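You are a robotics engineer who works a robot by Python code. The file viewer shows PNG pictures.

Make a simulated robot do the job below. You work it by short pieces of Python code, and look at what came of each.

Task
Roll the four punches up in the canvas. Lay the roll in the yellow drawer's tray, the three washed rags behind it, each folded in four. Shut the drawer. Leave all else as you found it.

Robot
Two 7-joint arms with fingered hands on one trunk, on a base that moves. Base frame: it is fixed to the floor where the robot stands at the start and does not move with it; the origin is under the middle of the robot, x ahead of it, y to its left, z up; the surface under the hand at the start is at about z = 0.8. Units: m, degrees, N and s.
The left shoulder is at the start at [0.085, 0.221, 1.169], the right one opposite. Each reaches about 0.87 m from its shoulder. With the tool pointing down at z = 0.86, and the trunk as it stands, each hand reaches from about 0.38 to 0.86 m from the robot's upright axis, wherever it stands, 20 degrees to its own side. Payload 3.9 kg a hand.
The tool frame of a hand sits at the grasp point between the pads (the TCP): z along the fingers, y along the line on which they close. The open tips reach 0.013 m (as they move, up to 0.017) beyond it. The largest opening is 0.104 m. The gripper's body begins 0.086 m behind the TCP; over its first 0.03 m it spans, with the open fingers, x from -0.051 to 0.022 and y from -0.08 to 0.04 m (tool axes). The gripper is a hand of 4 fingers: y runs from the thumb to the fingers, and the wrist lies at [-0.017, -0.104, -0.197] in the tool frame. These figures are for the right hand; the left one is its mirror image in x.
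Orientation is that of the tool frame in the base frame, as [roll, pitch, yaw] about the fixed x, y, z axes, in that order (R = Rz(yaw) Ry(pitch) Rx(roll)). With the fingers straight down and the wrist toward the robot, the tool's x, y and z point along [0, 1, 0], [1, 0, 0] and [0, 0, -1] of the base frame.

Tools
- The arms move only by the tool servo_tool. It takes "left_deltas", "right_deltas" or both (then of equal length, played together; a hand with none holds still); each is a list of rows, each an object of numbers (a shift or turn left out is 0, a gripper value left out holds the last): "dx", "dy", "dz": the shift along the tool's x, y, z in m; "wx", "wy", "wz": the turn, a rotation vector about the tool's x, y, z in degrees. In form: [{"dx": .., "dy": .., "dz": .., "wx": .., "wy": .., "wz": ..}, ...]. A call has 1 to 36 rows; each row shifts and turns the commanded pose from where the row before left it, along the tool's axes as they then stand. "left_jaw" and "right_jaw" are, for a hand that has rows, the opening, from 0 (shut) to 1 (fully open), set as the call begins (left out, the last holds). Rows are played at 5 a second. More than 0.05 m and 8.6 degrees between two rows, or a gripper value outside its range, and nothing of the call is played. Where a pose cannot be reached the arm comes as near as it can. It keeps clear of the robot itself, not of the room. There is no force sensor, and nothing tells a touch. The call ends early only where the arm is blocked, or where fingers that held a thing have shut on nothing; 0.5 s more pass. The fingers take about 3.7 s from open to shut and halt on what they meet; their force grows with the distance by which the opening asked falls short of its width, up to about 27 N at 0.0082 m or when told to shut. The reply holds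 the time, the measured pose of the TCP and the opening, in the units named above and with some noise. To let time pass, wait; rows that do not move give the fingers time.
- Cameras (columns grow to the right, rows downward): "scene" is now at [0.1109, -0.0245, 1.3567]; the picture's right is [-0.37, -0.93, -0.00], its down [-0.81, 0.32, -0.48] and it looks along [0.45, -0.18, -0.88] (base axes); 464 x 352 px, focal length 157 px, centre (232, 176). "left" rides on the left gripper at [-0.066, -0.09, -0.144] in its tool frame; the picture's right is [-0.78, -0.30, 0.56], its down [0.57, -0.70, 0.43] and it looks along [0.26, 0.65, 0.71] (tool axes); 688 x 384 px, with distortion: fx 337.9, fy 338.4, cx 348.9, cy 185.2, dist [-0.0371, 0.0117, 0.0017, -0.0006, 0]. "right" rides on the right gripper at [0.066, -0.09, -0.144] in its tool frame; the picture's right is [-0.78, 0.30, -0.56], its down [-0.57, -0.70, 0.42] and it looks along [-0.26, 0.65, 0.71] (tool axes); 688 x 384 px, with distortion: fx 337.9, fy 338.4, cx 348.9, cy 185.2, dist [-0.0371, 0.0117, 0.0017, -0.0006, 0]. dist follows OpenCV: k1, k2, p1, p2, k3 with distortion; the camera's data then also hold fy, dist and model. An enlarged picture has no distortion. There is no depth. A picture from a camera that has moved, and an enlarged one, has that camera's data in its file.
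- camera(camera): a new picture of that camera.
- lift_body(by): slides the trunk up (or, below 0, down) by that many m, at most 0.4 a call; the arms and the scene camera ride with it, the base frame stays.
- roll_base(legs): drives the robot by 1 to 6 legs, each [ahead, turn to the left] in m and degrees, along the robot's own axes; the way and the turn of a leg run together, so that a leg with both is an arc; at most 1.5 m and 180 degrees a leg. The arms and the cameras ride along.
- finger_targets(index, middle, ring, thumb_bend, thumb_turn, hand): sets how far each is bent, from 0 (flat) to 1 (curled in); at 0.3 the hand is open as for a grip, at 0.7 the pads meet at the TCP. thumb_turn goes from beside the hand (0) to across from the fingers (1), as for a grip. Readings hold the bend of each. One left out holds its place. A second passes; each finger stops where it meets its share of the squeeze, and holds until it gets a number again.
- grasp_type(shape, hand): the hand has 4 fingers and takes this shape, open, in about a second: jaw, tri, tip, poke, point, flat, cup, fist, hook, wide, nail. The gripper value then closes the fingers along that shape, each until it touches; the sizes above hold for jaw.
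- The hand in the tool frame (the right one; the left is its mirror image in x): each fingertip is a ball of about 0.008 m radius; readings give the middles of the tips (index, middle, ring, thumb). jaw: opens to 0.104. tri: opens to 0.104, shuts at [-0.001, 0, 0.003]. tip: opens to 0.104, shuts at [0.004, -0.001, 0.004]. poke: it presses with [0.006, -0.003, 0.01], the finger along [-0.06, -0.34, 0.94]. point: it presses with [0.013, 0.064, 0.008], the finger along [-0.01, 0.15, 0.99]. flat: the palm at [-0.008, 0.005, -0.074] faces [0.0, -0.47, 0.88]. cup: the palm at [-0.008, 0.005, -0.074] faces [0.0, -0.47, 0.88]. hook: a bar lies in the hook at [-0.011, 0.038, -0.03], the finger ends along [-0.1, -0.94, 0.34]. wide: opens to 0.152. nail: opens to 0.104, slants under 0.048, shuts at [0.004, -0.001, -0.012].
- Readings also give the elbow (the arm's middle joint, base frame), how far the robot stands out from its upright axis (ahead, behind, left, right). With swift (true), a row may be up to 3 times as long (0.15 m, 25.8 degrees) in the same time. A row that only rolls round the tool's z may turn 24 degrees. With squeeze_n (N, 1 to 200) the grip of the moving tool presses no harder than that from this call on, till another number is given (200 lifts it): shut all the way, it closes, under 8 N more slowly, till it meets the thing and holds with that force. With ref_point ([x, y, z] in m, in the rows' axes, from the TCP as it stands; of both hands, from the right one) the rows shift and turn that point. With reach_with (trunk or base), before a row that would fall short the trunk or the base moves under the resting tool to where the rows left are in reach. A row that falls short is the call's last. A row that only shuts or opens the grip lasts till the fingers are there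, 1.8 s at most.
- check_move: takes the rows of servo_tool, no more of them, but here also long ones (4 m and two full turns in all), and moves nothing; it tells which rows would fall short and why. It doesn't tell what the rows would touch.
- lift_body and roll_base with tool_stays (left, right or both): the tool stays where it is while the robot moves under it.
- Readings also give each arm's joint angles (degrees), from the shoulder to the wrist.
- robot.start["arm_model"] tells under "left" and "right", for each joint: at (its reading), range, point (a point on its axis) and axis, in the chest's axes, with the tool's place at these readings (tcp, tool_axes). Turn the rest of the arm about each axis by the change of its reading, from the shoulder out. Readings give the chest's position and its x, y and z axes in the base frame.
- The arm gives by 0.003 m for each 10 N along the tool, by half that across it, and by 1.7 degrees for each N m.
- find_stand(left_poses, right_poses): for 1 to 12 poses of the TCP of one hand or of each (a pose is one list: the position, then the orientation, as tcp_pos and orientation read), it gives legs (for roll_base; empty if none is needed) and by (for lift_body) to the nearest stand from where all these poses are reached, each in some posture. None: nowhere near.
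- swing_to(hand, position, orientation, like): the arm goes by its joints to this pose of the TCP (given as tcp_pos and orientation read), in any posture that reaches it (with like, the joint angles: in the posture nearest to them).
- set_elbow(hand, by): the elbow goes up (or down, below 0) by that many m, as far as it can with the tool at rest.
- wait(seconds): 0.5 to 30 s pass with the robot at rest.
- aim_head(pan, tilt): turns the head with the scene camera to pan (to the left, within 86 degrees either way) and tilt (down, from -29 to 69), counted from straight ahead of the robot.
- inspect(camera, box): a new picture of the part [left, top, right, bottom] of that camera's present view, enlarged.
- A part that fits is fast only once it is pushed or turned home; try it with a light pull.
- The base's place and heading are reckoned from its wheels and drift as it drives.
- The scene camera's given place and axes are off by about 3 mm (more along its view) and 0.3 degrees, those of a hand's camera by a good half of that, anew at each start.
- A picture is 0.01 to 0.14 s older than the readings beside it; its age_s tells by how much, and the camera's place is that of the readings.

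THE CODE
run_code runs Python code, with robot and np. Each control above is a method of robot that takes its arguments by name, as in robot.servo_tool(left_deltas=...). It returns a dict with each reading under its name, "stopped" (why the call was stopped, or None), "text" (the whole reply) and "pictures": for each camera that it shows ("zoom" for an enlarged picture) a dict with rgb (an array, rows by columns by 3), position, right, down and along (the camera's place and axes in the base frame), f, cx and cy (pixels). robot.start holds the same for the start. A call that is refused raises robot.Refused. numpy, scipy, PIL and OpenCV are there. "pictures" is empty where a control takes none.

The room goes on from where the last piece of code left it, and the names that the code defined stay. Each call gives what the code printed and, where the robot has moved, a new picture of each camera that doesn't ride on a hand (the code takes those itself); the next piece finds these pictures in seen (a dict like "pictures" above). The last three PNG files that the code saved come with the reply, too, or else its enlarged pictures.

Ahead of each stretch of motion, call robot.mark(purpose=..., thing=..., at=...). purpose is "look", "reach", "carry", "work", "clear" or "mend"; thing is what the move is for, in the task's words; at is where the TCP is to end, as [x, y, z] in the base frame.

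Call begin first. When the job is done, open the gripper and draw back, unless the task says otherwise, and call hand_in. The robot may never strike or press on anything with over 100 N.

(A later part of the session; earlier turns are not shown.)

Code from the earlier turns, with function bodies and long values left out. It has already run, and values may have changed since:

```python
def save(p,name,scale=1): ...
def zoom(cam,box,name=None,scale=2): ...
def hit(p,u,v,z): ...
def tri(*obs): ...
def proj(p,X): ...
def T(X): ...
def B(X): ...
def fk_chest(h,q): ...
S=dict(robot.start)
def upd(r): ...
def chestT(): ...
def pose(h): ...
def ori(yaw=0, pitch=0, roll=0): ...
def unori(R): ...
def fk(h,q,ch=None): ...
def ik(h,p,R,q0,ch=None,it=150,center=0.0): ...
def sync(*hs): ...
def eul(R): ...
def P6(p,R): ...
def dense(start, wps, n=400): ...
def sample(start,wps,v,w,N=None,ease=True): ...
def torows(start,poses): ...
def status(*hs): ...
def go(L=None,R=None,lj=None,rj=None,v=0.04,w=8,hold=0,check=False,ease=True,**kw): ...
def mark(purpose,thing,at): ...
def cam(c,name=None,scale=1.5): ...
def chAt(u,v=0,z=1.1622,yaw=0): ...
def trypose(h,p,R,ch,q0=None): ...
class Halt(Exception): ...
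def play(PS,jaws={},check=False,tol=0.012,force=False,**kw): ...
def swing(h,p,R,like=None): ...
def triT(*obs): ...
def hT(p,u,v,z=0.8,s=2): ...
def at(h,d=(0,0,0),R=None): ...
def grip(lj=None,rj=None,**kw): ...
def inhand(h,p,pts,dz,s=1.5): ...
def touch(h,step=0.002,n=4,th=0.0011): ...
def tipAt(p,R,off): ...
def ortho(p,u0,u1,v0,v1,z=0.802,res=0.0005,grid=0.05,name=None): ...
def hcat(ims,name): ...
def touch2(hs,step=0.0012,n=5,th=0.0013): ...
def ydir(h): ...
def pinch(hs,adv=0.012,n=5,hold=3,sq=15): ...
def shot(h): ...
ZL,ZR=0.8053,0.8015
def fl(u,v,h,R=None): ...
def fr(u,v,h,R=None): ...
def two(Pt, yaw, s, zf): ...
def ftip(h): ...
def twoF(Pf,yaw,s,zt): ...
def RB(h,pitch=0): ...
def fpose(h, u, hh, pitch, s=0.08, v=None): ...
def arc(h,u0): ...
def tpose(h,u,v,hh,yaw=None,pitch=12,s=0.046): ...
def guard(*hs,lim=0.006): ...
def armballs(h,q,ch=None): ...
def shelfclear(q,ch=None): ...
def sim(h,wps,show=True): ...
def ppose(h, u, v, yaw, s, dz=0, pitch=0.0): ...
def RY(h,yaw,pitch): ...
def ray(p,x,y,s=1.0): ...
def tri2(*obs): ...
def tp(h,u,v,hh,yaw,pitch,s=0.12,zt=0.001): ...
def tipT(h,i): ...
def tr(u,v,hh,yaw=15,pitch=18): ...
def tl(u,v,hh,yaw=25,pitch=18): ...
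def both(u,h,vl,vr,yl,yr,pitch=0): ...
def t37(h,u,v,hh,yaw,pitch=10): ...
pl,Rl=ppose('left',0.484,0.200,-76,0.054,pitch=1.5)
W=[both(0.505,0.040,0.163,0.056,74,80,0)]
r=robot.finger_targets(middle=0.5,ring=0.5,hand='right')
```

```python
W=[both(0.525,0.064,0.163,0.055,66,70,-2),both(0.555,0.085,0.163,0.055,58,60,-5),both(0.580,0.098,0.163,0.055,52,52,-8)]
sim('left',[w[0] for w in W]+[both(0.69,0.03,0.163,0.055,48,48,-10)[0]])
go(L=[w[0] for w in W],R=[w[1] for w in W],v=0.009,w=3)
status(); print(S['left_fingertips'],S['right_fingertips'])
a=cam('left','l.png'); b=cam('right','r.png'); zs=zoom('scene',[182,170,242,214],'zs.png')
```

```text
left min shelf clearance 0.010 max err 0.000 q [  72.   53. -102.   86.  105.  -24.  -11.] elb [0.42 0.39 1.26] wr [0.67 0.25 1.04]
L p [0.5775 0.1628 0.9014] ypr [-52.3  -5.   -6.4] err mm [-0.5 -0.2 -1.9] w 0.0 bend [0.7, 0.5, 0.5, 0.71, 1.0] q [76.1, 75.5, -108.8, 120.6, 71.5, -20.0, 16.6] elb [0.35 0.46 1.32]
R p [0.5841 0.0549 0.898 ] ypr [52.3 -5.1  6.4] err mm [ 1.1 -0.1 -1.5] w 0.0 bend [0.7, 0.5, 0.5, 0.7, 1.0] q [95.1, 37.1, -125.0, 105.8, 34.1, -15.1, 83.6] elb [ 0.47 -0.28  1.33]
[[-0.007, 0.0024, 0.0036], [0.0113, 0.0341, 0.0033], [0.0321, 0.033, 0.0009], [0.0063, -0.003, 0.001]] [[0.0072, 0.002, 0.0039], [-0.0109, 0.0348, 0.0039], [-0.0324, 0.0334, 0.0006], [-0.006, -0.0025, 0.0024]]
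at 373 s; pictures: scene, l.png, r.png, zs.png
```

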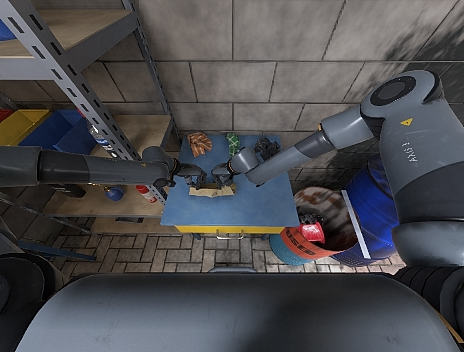

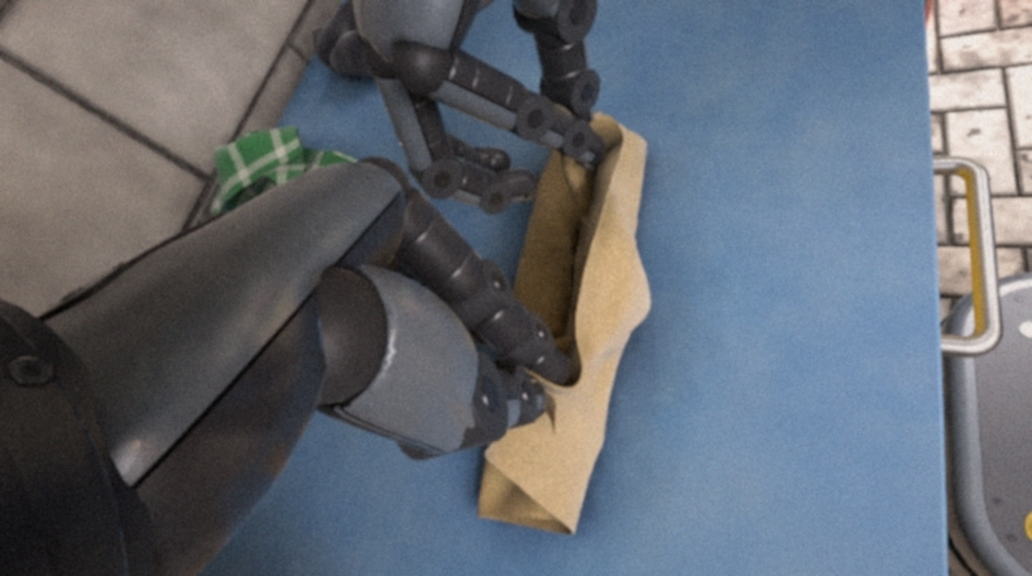

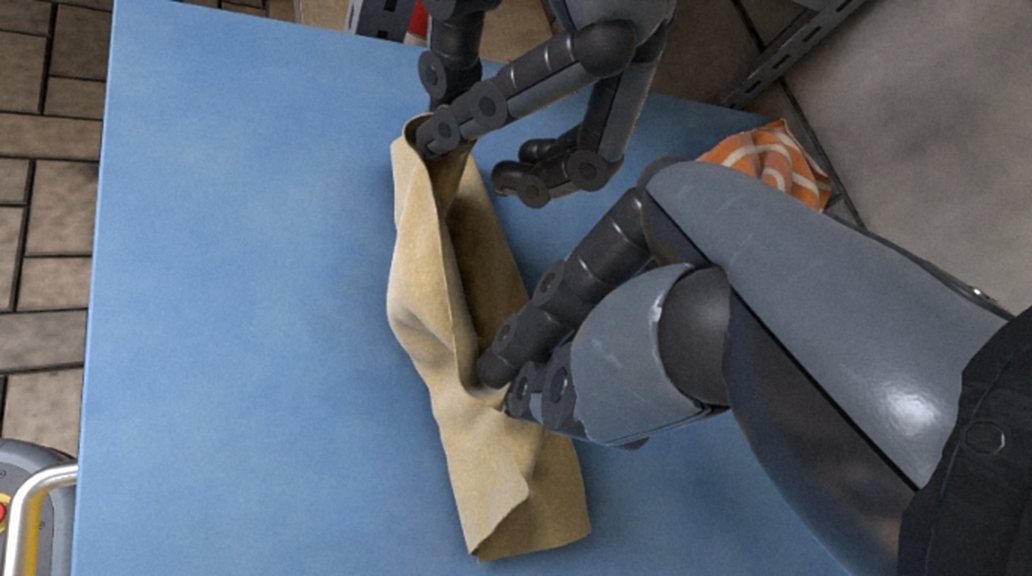

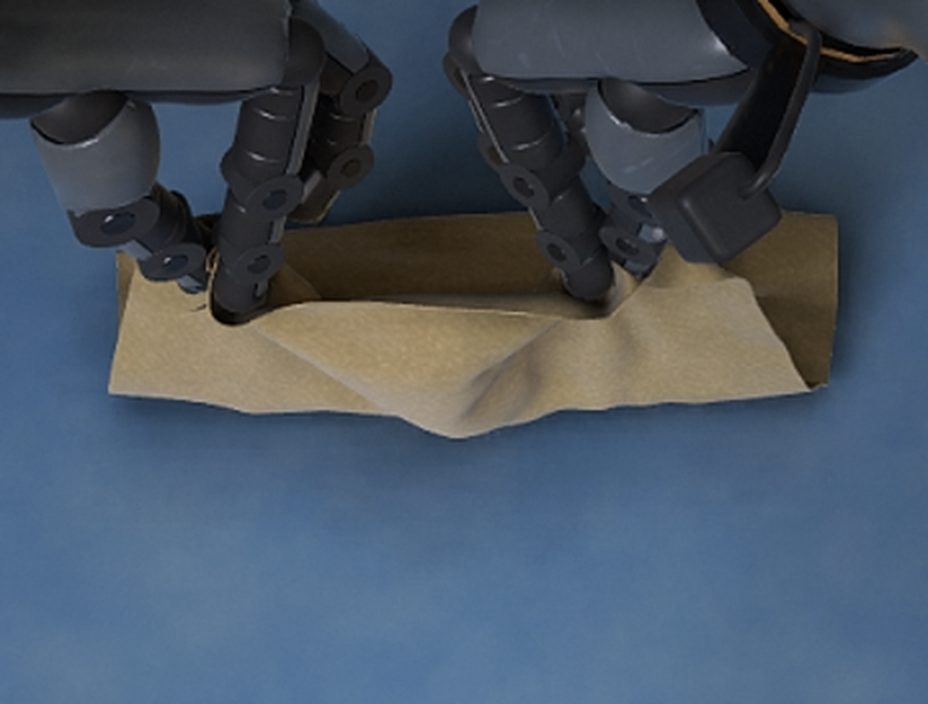

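```python
for pt in [(250,412),(380,414),(600,409),(750,398),(450,215),(750,212),(330,222)]: print(pt,np.round(hT(zs,*pt,z=0.809,s=2),4))
W=[both(0.598,0.104,0.163,0.055,50,50,-8),both(0.630,0.094,0.163,0.055,48,48,-8),both(0.660,0.072,0.163,0.055,46,46,-7),both(0.678,0.046,0.163,0.055,45,45,-6),both(0.685,0.024,0.163,0.055,45,45,-5)]
sim('left',[w[0] for w in W])
go(L=[w[0] for w in W],R=[w[1] for w in W],v=0.011,w=3)
status(); print(S['left_fingertips'],S['right_fingertips'])
a=cam('left','l.png'); b=cam('right','r.png'); zs=zoom('scene',[182,162,242,206],'zs.png')
```

```text
(250, 412) [0.5754 0.1656 0.809 ]
(380, 414) [0.5749 0.1251 0.809 ]
(600, 409) [0.577  0.0567 0.809 ]
(750, 398) [0.5811 0.01   0.809 ]
(450, 215) [0.6483 0.1093 0.809 ]
(750, 212) [0.65   0.0108 0.809 ]
(330, 222) [0.6454 0.1484 0.809 ]
left min shelf clearance 0.022 max err 0.000 q [  71.   56. -107.   92.   77.  -14.   16.] elb [0.41 0.4  1.26] wr [0.64 0.25 1.03]
L p [0.6823 0.1625 0.8282] ypr [-45.2  -3.6  -3.5] err mm [-0.7 -0.5 -1.1] w 0.0 bend [0.7, 0.5, 0.5, 0.71, 1.0] q [69.8, 55.9, -106.3, 91.9, 76.0, -14.7, 15.4] elb [0.41 0.4  1.25]
R p [0.6879 0.0548 0.8238] ypr [45.4 -3.7  3.6] err mm [-0.1 -0.2 -1.7] w 0.0 bend [0.7, 0.5, 0.5, 0.7, 1.0] q [85.5, 22.2, -127.5, 75.3, 43.6, -7.7, 78.7] elb [ 0.48 -0.23  1.26]
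[[-0.007, 0.0024, 0.0036], [0.0113, 0.0341, 0.0033], [0.0321, 0.033, 0.0009], [0.0063, -0.003, 0.001]] [[0.0072, 0.002, 0.0039], [-0.0109, 0.0348, 0.0039], [-0.0324, 0.0334, 0.0006], [-0.0057, -0.0006, 0.0017]]
at 376 s; pictures: scene, l.png, r.png, zs.png
```

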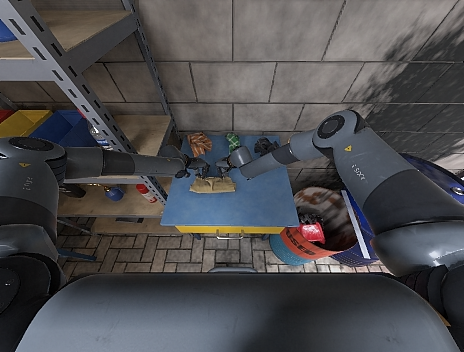

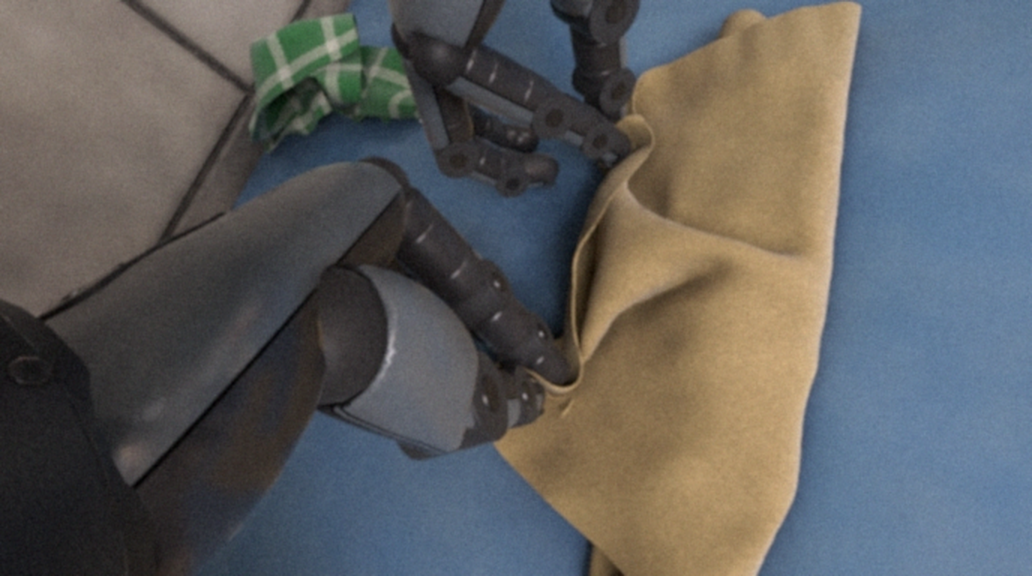

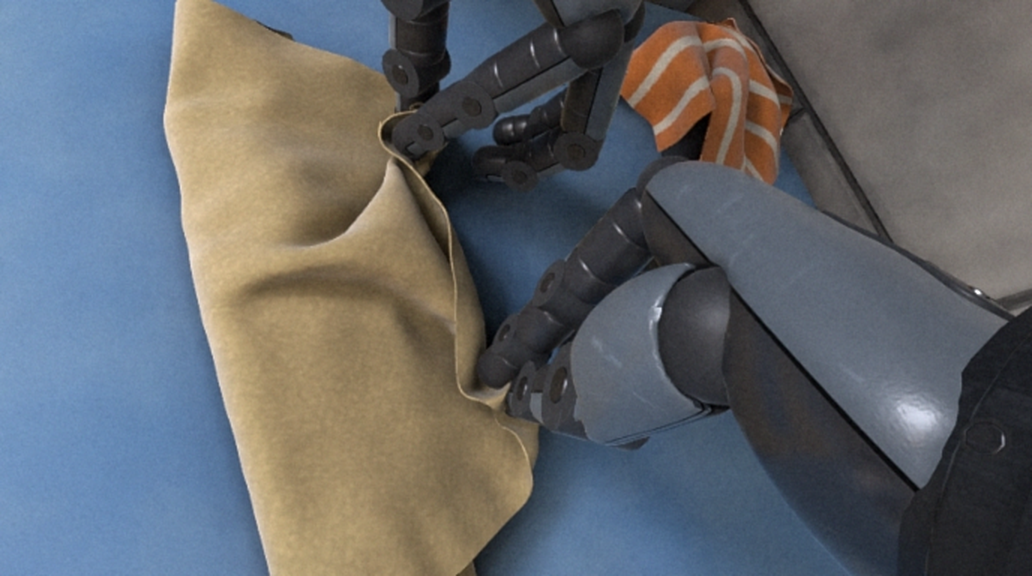

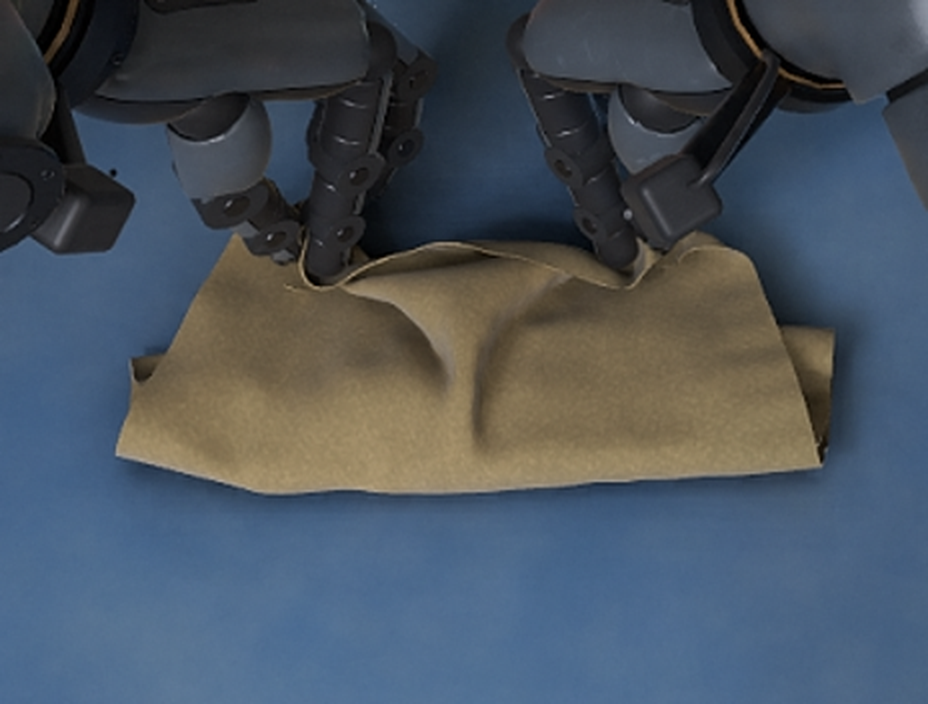

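```python
W=[both(0.686,0.021,0.169,0.049,45,45,-2)]
go(L=[w[0] for w in W],R=[w[1] for w in W],v=0.004,w=2)
mark('clear','canvas',[0.64,0.11,0.88])
W=[both(0.688,0.022,0.173,0.045,44,44,0)]
go(L=[w[0] for w in W],R=[w[1] for w in W],lj=0.37,rj=0.37,v=0.002,hold=2)
WL=[(np.array([0.685,0.176,ZL+0.055]),RY('left',42,0)),(np.array([0.60,0.225,ZL+0.10]),RY('left',34,5))]
WR=[(np.array([0.69,0.042,ZR+0.055]),RY('right',42,0)),(np.array([0.68,0.04,ZR+0.075]),RY('right',28,8))]
sim('left',WL)
go(L=WL,R=WR,v=0.022)
status()
a=cam('left','l.png'); b=cam('right','r.png'); zs=zoom('scene',[182,162,242,206],'zs.png')
```

```text
left min shelf clearance 0.005 max err 0.000 q [ 40.  84. -80. 122.  21. -23.  55.] elb [0.27 0.5  1.26] wr [0.51 0.3  1.09]
L p [0.5987 0.2252 0.9036] ypr [-34.    3.9   2.9] err mm [-1.3  0.2 -1.7] w 0.0383 bend [0.55, 0.55, 0.55, 0.55, 1.0] q [39.2, 84.2, -79.1, 121.8, 21.2, -23.1, 54.2] elb [0.27 0.5  1.26]
R p [0.6811 0.0402 0.8752] ypr [28.3  7.  -3.6] err mm [ 1.1  0.2 -1.3] w 0.0389 bend [0.56, 0.55, 0.55, 0.55, 1.0] q [76.4, 35.6, -110.6, 94.1, 14.5, -40.2, 97.4] elb [ 0.46 -0.3   1.24]
at 381 s; pictures: scene, l.png, r.png, zs.png
```

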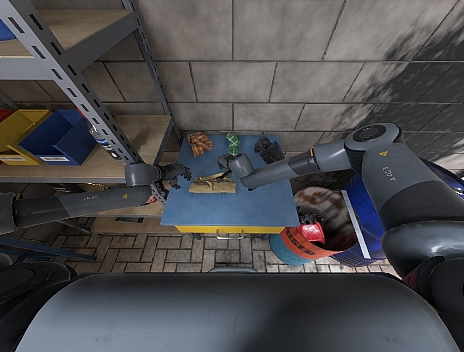

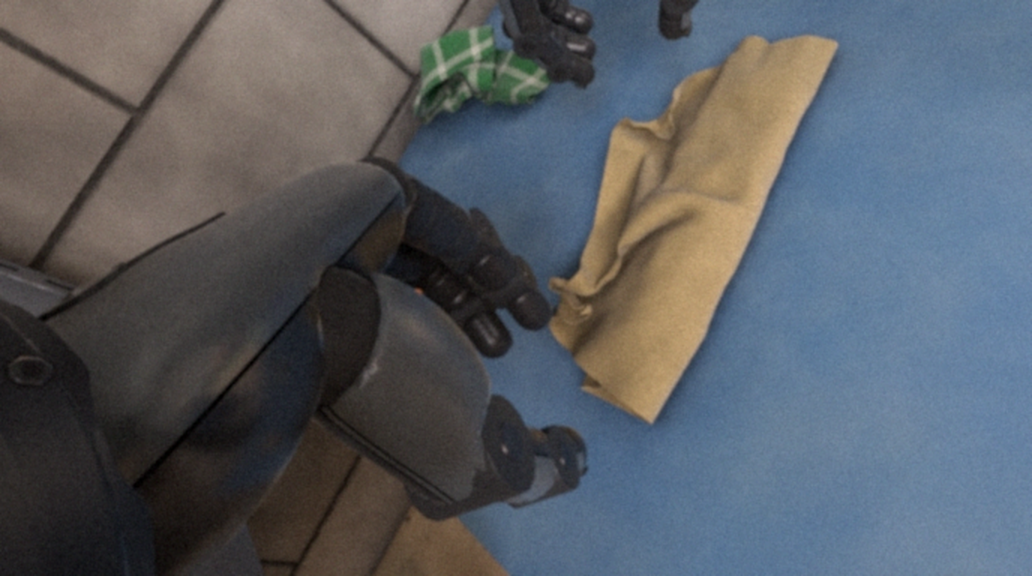

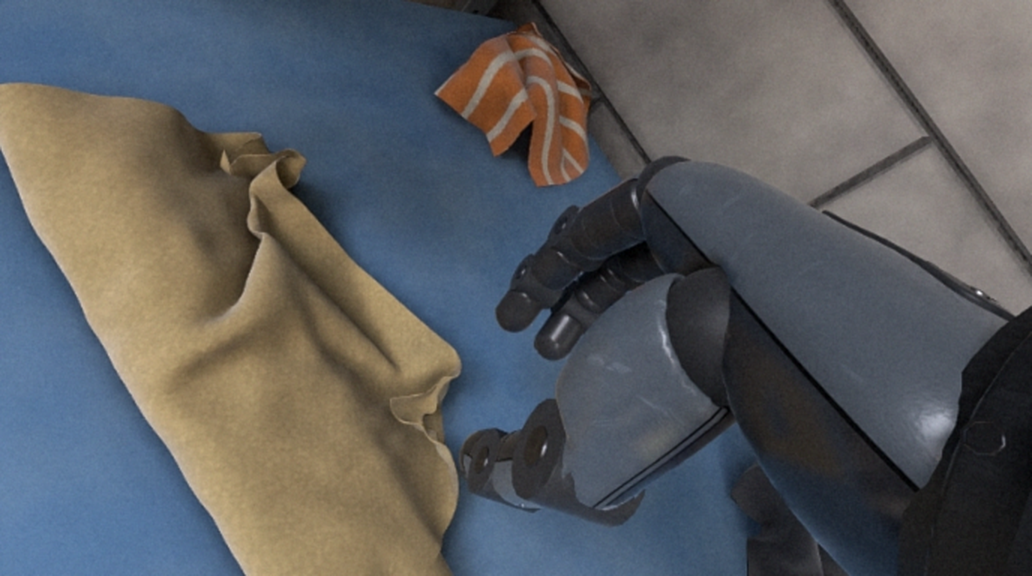

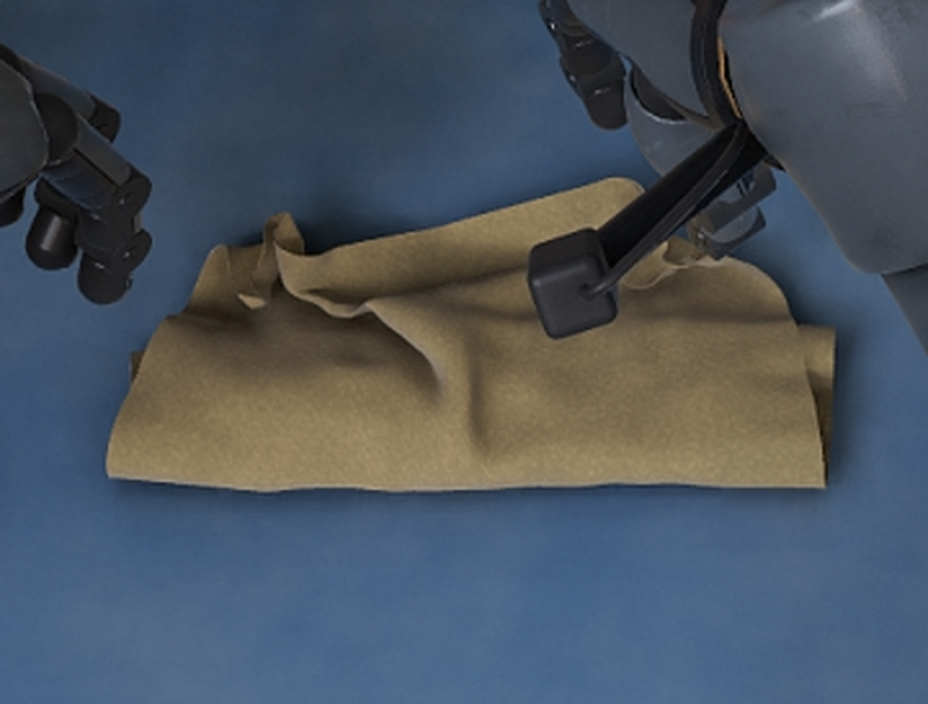

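```python
W=[tp('right',0.650,0.085,0.04,14,14),tp('right',0.644,0.093,0.026,12,14),tp('right',0.644,0.094,0.0128,12,14)]
mark('work','canvas',W[-1][0]+[-0.04,0,0])
go(R=W[:2],rj=1.0,v=0.010,hold=1)
go(R=W[2:],v=0.006)
print(np.round(tipT('right',3),4), S['right_bend']); status()
go(R=[tp('right',0.602,0.094,0.0128,12,14)],v=0.007)
print(np.round(tipT('right',3),4), S['right_bend'])
go(R=[tp('right',0.602,0.094,0.028,12,14),tp('right',0.622,0.094,0.030,12,14)],v=0.012)
a=cam('left','l.png'); zs=zoom('scene',[182,168,242,212],'zs.png')
```

```text
[0.6423 0.0936 0.8233] [0.3, 0.3, 0.3, 0.36, 0.98]
L p [0.5983 0.2251 0.9038] ypr [-34.1   3.9   3. ] err mm [-1.7  0.1 -1.5] w 0.0383 bend [0.55, 0.55, 0.55, 0.55, 1.0] q [39.3, 84.1, -79.2, 121.7, 21.3, -23.1, 54.1] elb [0.27 0.5  1.26]
R p [0.7004 0.1064 0.8389] ypr [12.5 13.4  0. ] err mm [-0.3  0.4  0.1] w 0.0961 bend [0.3, 0.3, 0.3, 0.36, 0.98] q [67.4, 17.8, -105.6, 75.0, 9.2, -51.5, 109.9] elb [ 0.45 -0.23  1.17]
[0.6069 0.0952 0.8261] [0.3, 0.3, 0.3, 0.38, 0.97]
at 388 s; pictures: scene, l.png, zs.png
```

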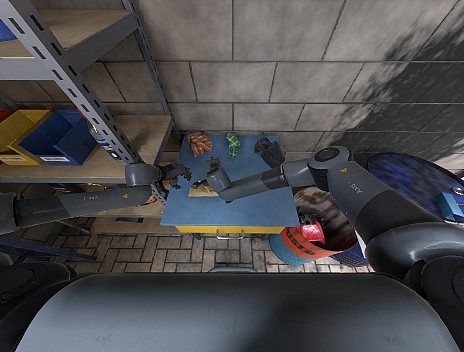

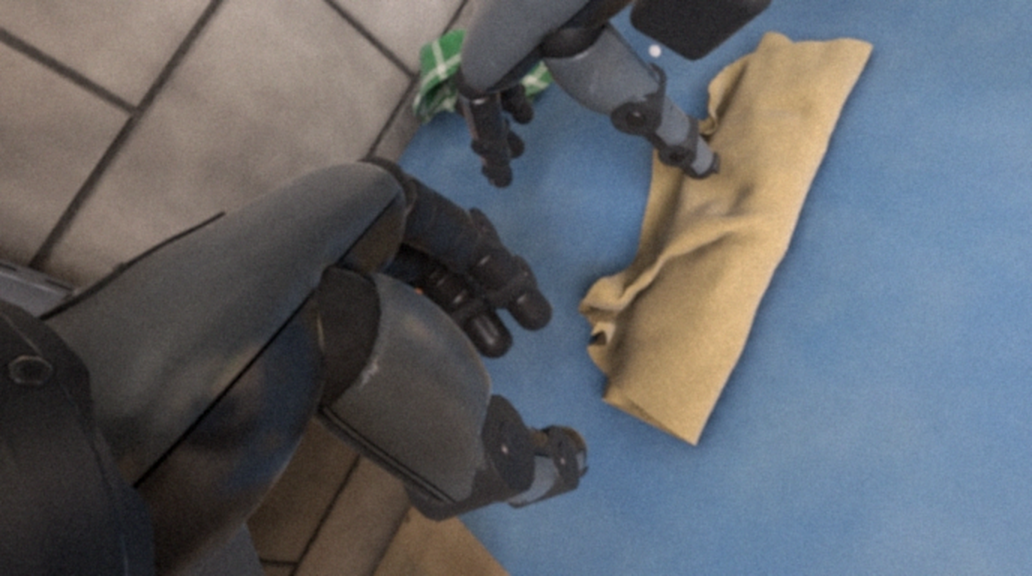

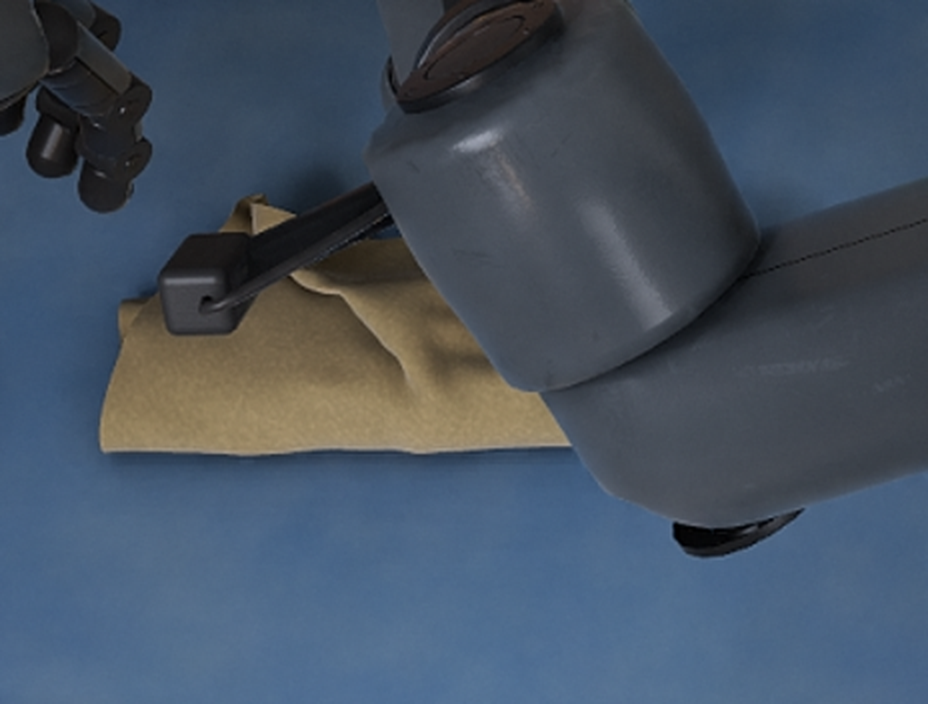

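```python
for pt in [(105,450),(250,454),(550,446),(122,302),(380,240),(255,196)]: print(pt,np.round(hT(zs,*pt,z=0.809,s=2),4))
go(R=[tp('right',0.624,0.094,0.024,12,14),tp('right',0.624,0.094,0.0132,12,14)],v=0.007)
print(np.round(tipT('right',3),4), S['right_bend'])
go(R=[tp('right',0.590,0.094,0.0132,12,14)],v=0.007)
print(np.round(tipT('right',3),4), S['right_bend'])
mark('clear','roll',[0.70,-0.08,0.92])
go(R=[tp('right',0.590,0.094,0.03,12,14),(np.array([0.65,0.04,ZR+0.09]),RY('right',16,12)),(np.array([0.66,-0.06,ZR+0.12]),RY('right',22,10))],v=0.025)
a=cam('left','l.png'); b=cam('right','r.png'); zs=zoom('scene',[182,168,242,212],'zs.png')
```

```text
(105, 450) [0.5731 0.2107 0.809 ]
(250, 454) [0.572  0.1655 0.809 ]
(550, 446) [0.5753 0.0724 0.809 ]
(122, 302) [0.6268 0.214  0.809 ]
(380, 240) [0.651  0.1328 0.809 ]
(255, 196) [0.6682 0.1762 0.809 ]
[0.6243 0.0941 0.8241] [0.3, 0.3, 0.3, 0.3, 0.98]
[0.5888 0.0939 0.8241] [0.3, 0.3, 0.3, 0.15, 0.98]
at 393 s; pictures: scene, l.png, r.png, zs.png
```

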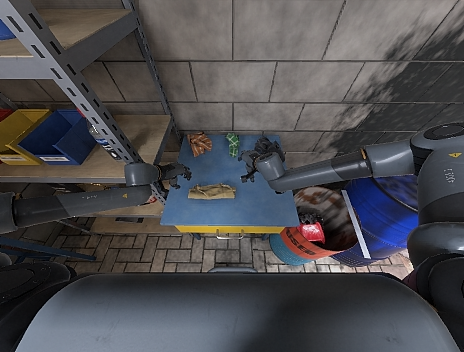

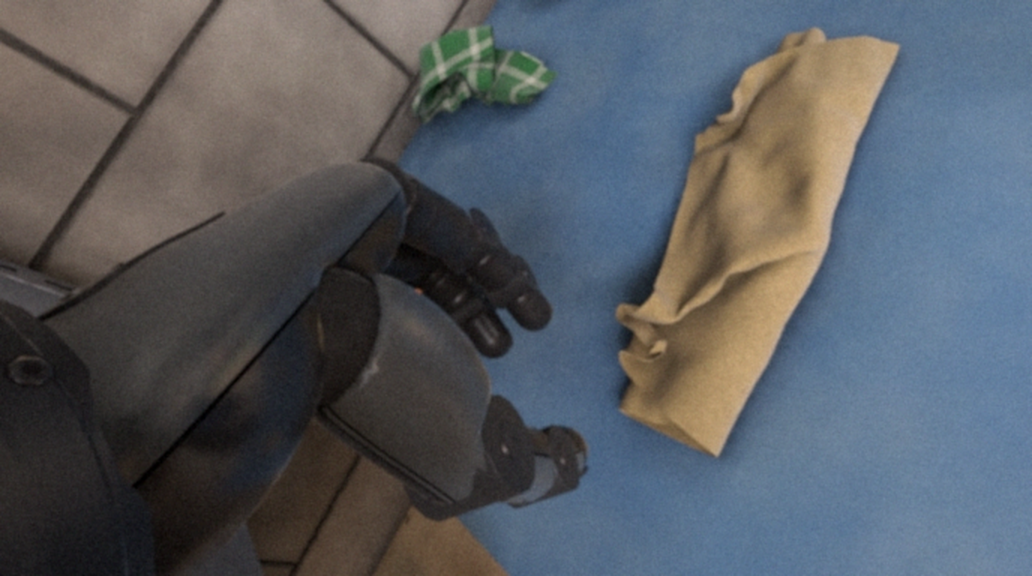

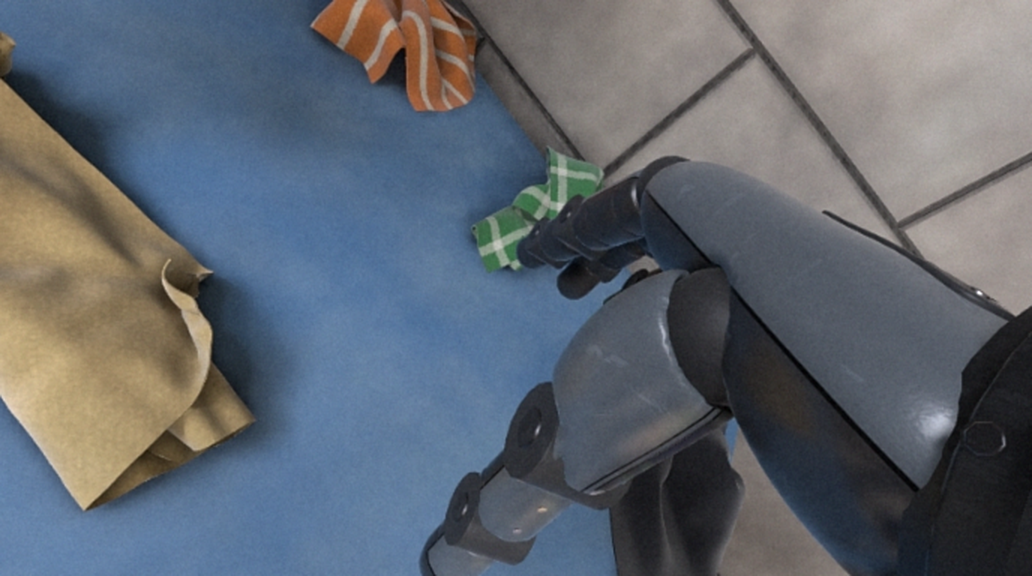

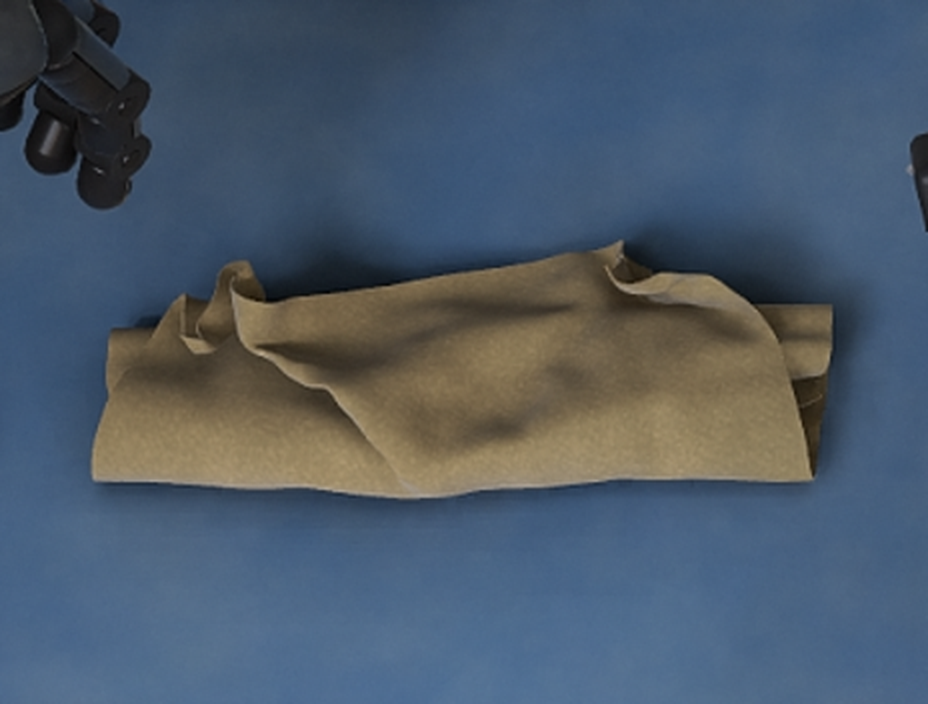

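```python
zr=zoom('right',[30,240,190,360],'zr.png'); zl=zoom('left',[390,230,510,320],'zl.png'); zs=zoom('scene',[170,118,300,190],'zs.png')
```

```text
at 393 s; pictures: zr.png, zl.png, zs.png
```

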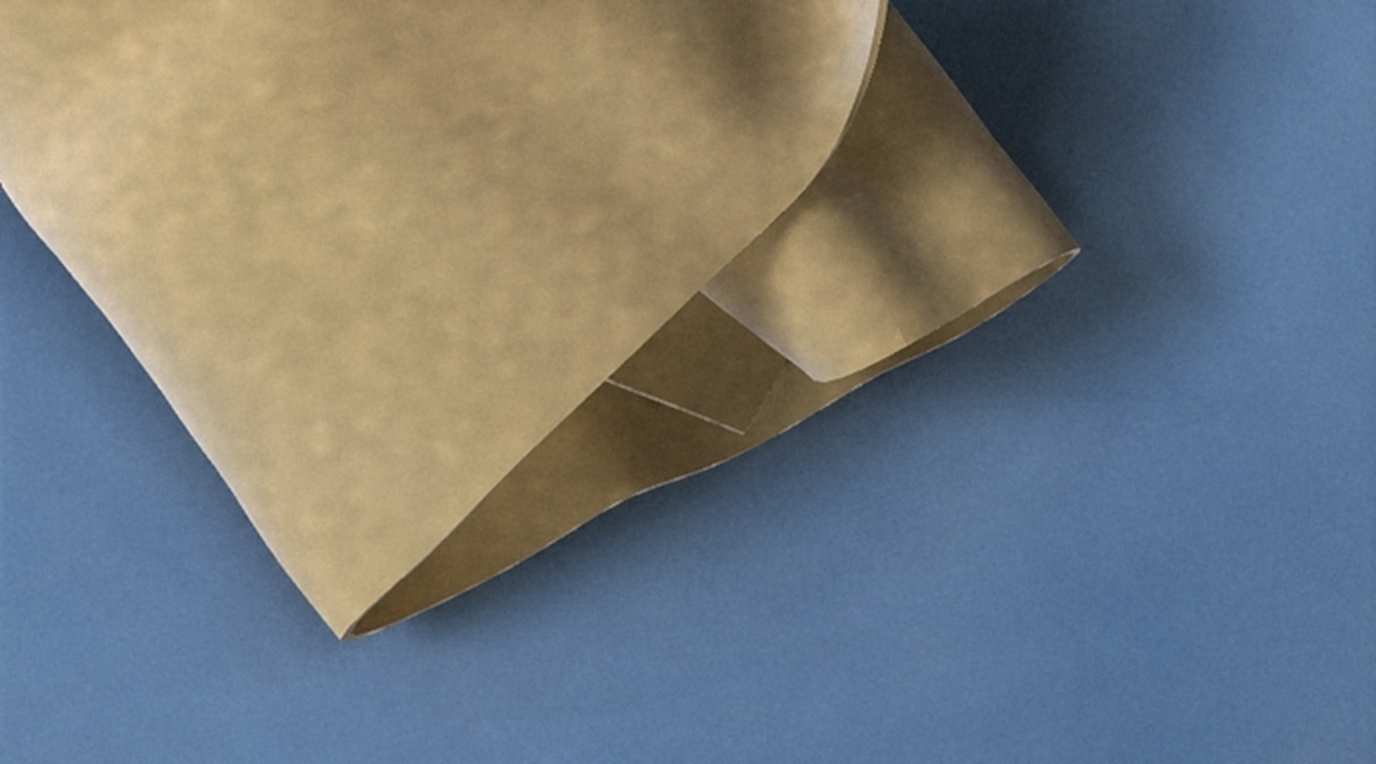

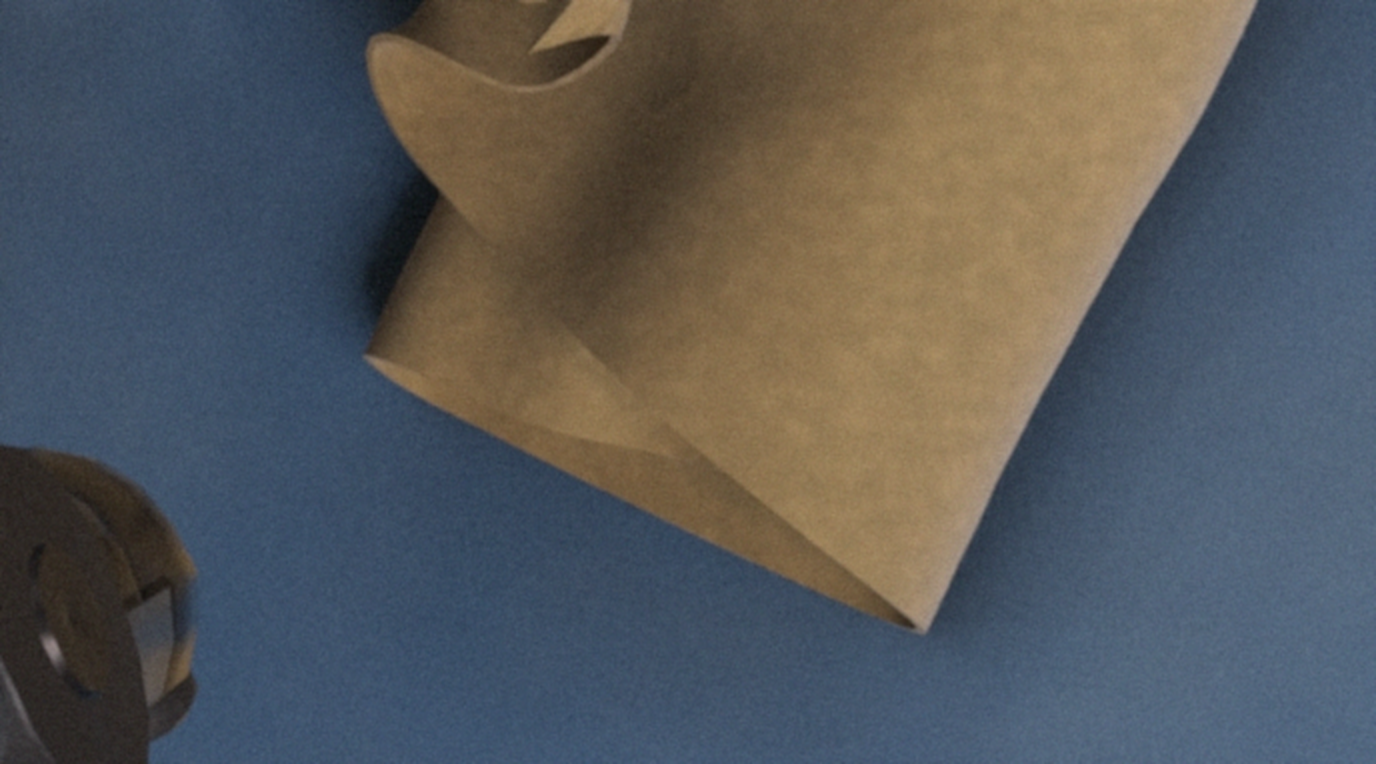

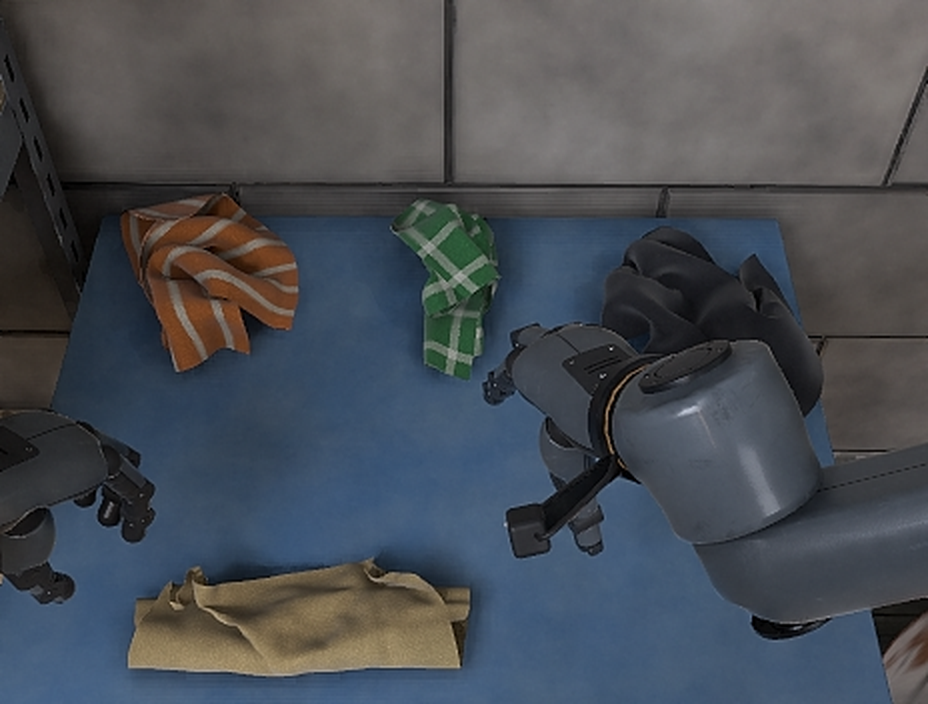

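```python
z1=zoom('scene',[265,175,365,260],'z1.png'); z2=zoom('scene',[0,60,180,240],'z2.png'); z3=zoom('right',[380,230,560,384],'z3.png')
```

```text
at 393 s; pictures: z1.png, z2.png, z3.png
```

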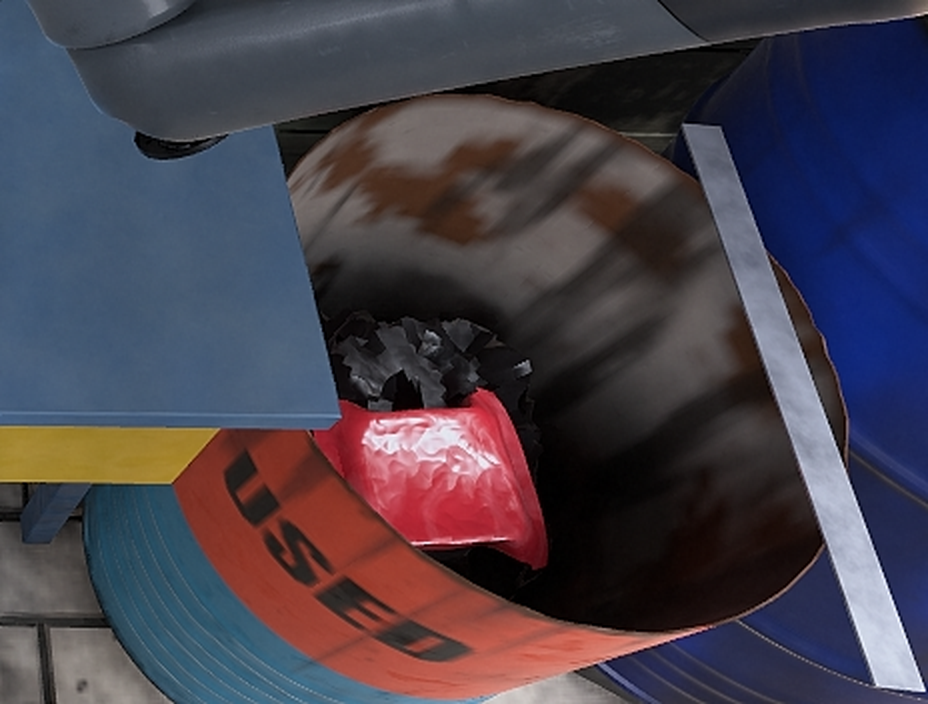

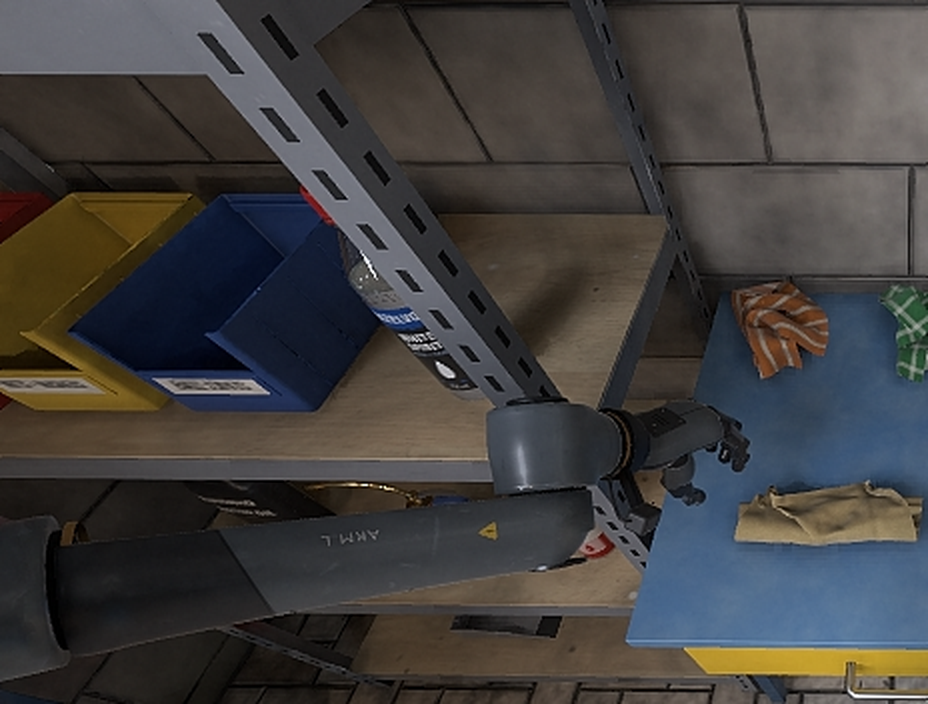

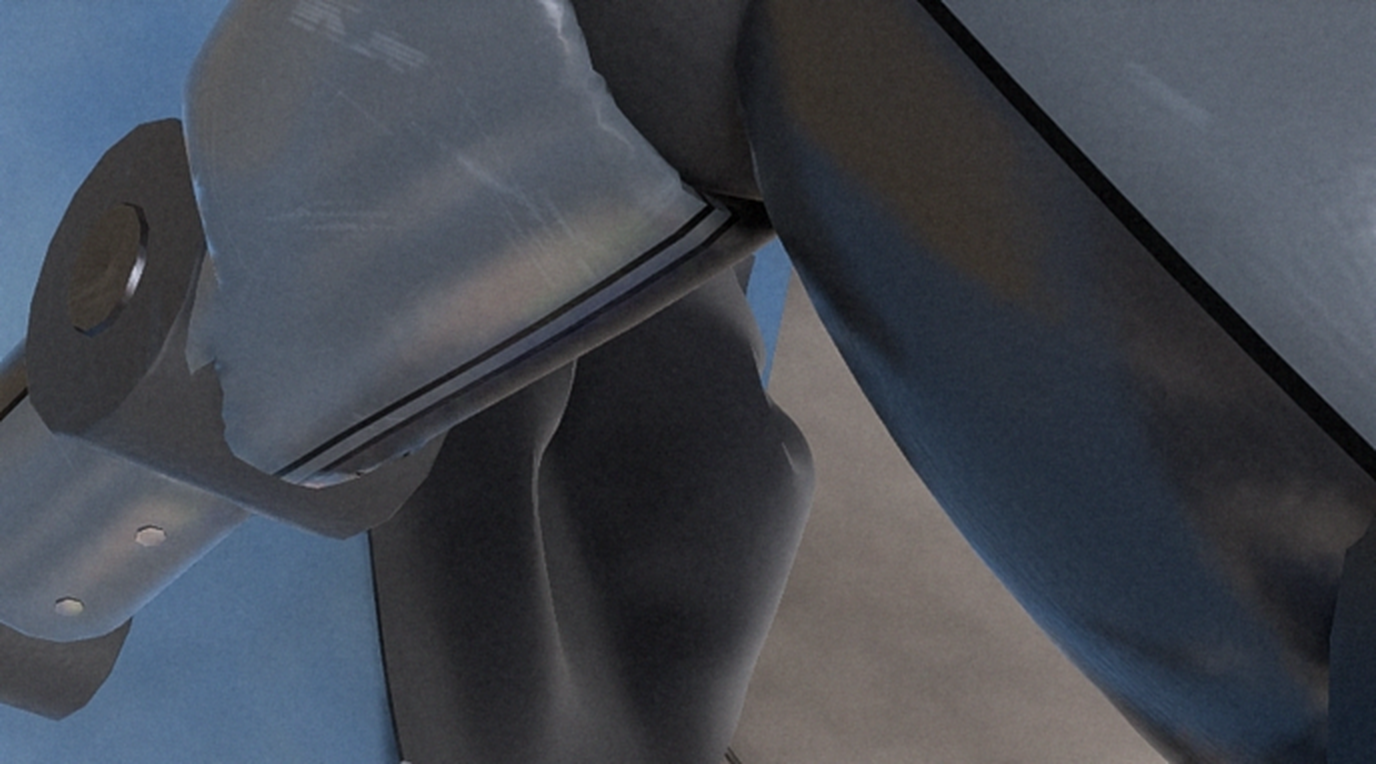

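```python
from scipy.spatial.transform import Rotation as Rot
def rows_to(h,wps):
    p,R=pose(h); rows=[]
    for q,Q in wps:
        d=R.T@(np.array(q)-p); w=Rot.from_matrix(R.T@Q).as_rotvec(degrees=True)
        rows.append(dict(dx=float(d[0]),dy=float(d[1]),dz=float(d[2]),wx=float(w[0]),wy=float(w[1]),wz=float(w[2])))
        p,R=np.array(q),Q
    return rows
for zz in (0.72,0.85):
    R0=ori(90,20,0)
    wps=[([0.36,-0.25,0.92],ori(60,10,0)),([0.34,-0.15,zz],R0)]+[([u,0.0,zz],R0) for u in (0.32,0.28,0.24,0.20,0.16,0.12,0.08,0.04)]
    r=robot.check_move(right_deltas=rows_to('right',wps))
    print(zz,r['text'][:1500]); print()
```

```text
0.72 right hand would fall short: row 10 (row 10: the arm would meet the robot's body; short by 0.03 m and 0.0 degrees; no clear posture reaches the last pose from here; it does with the base -0.1 m ahead and 0.0 to the left; with reach_with the robot looks for a place from which the rows are in reach)
right fingertips at the last pose, as now bent (base frame): [[0.049, 0.043, 0.739], [0.071, 0.035, 0.739], [0.092, 0.024, 0.742], [0.015, -0.065, 0.7]]

0.85 right hand would fall short: row 1, 2, 3, 4, 5, 6, 7, 8, 9, 10 (row 1: joint 6, 7 at its end (1 is at the shoulder); short by 0.088 m and 35.0 degrees; no clear posture reaches the last pose from here; it does with the base -0.1 m ahead and 0.0 to the left; with reach_with the robot looks for a place from which the rows are in reach)
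right fingertips at the last pose, as now bent (base frame): [[-0.02, -0.007, 0.864], [-0.013, 0.014, 0.872], [-0.003, 0.033, 0.883], [0.093, -0.029, 0.832]]
at 393 s; pictures: scene
```

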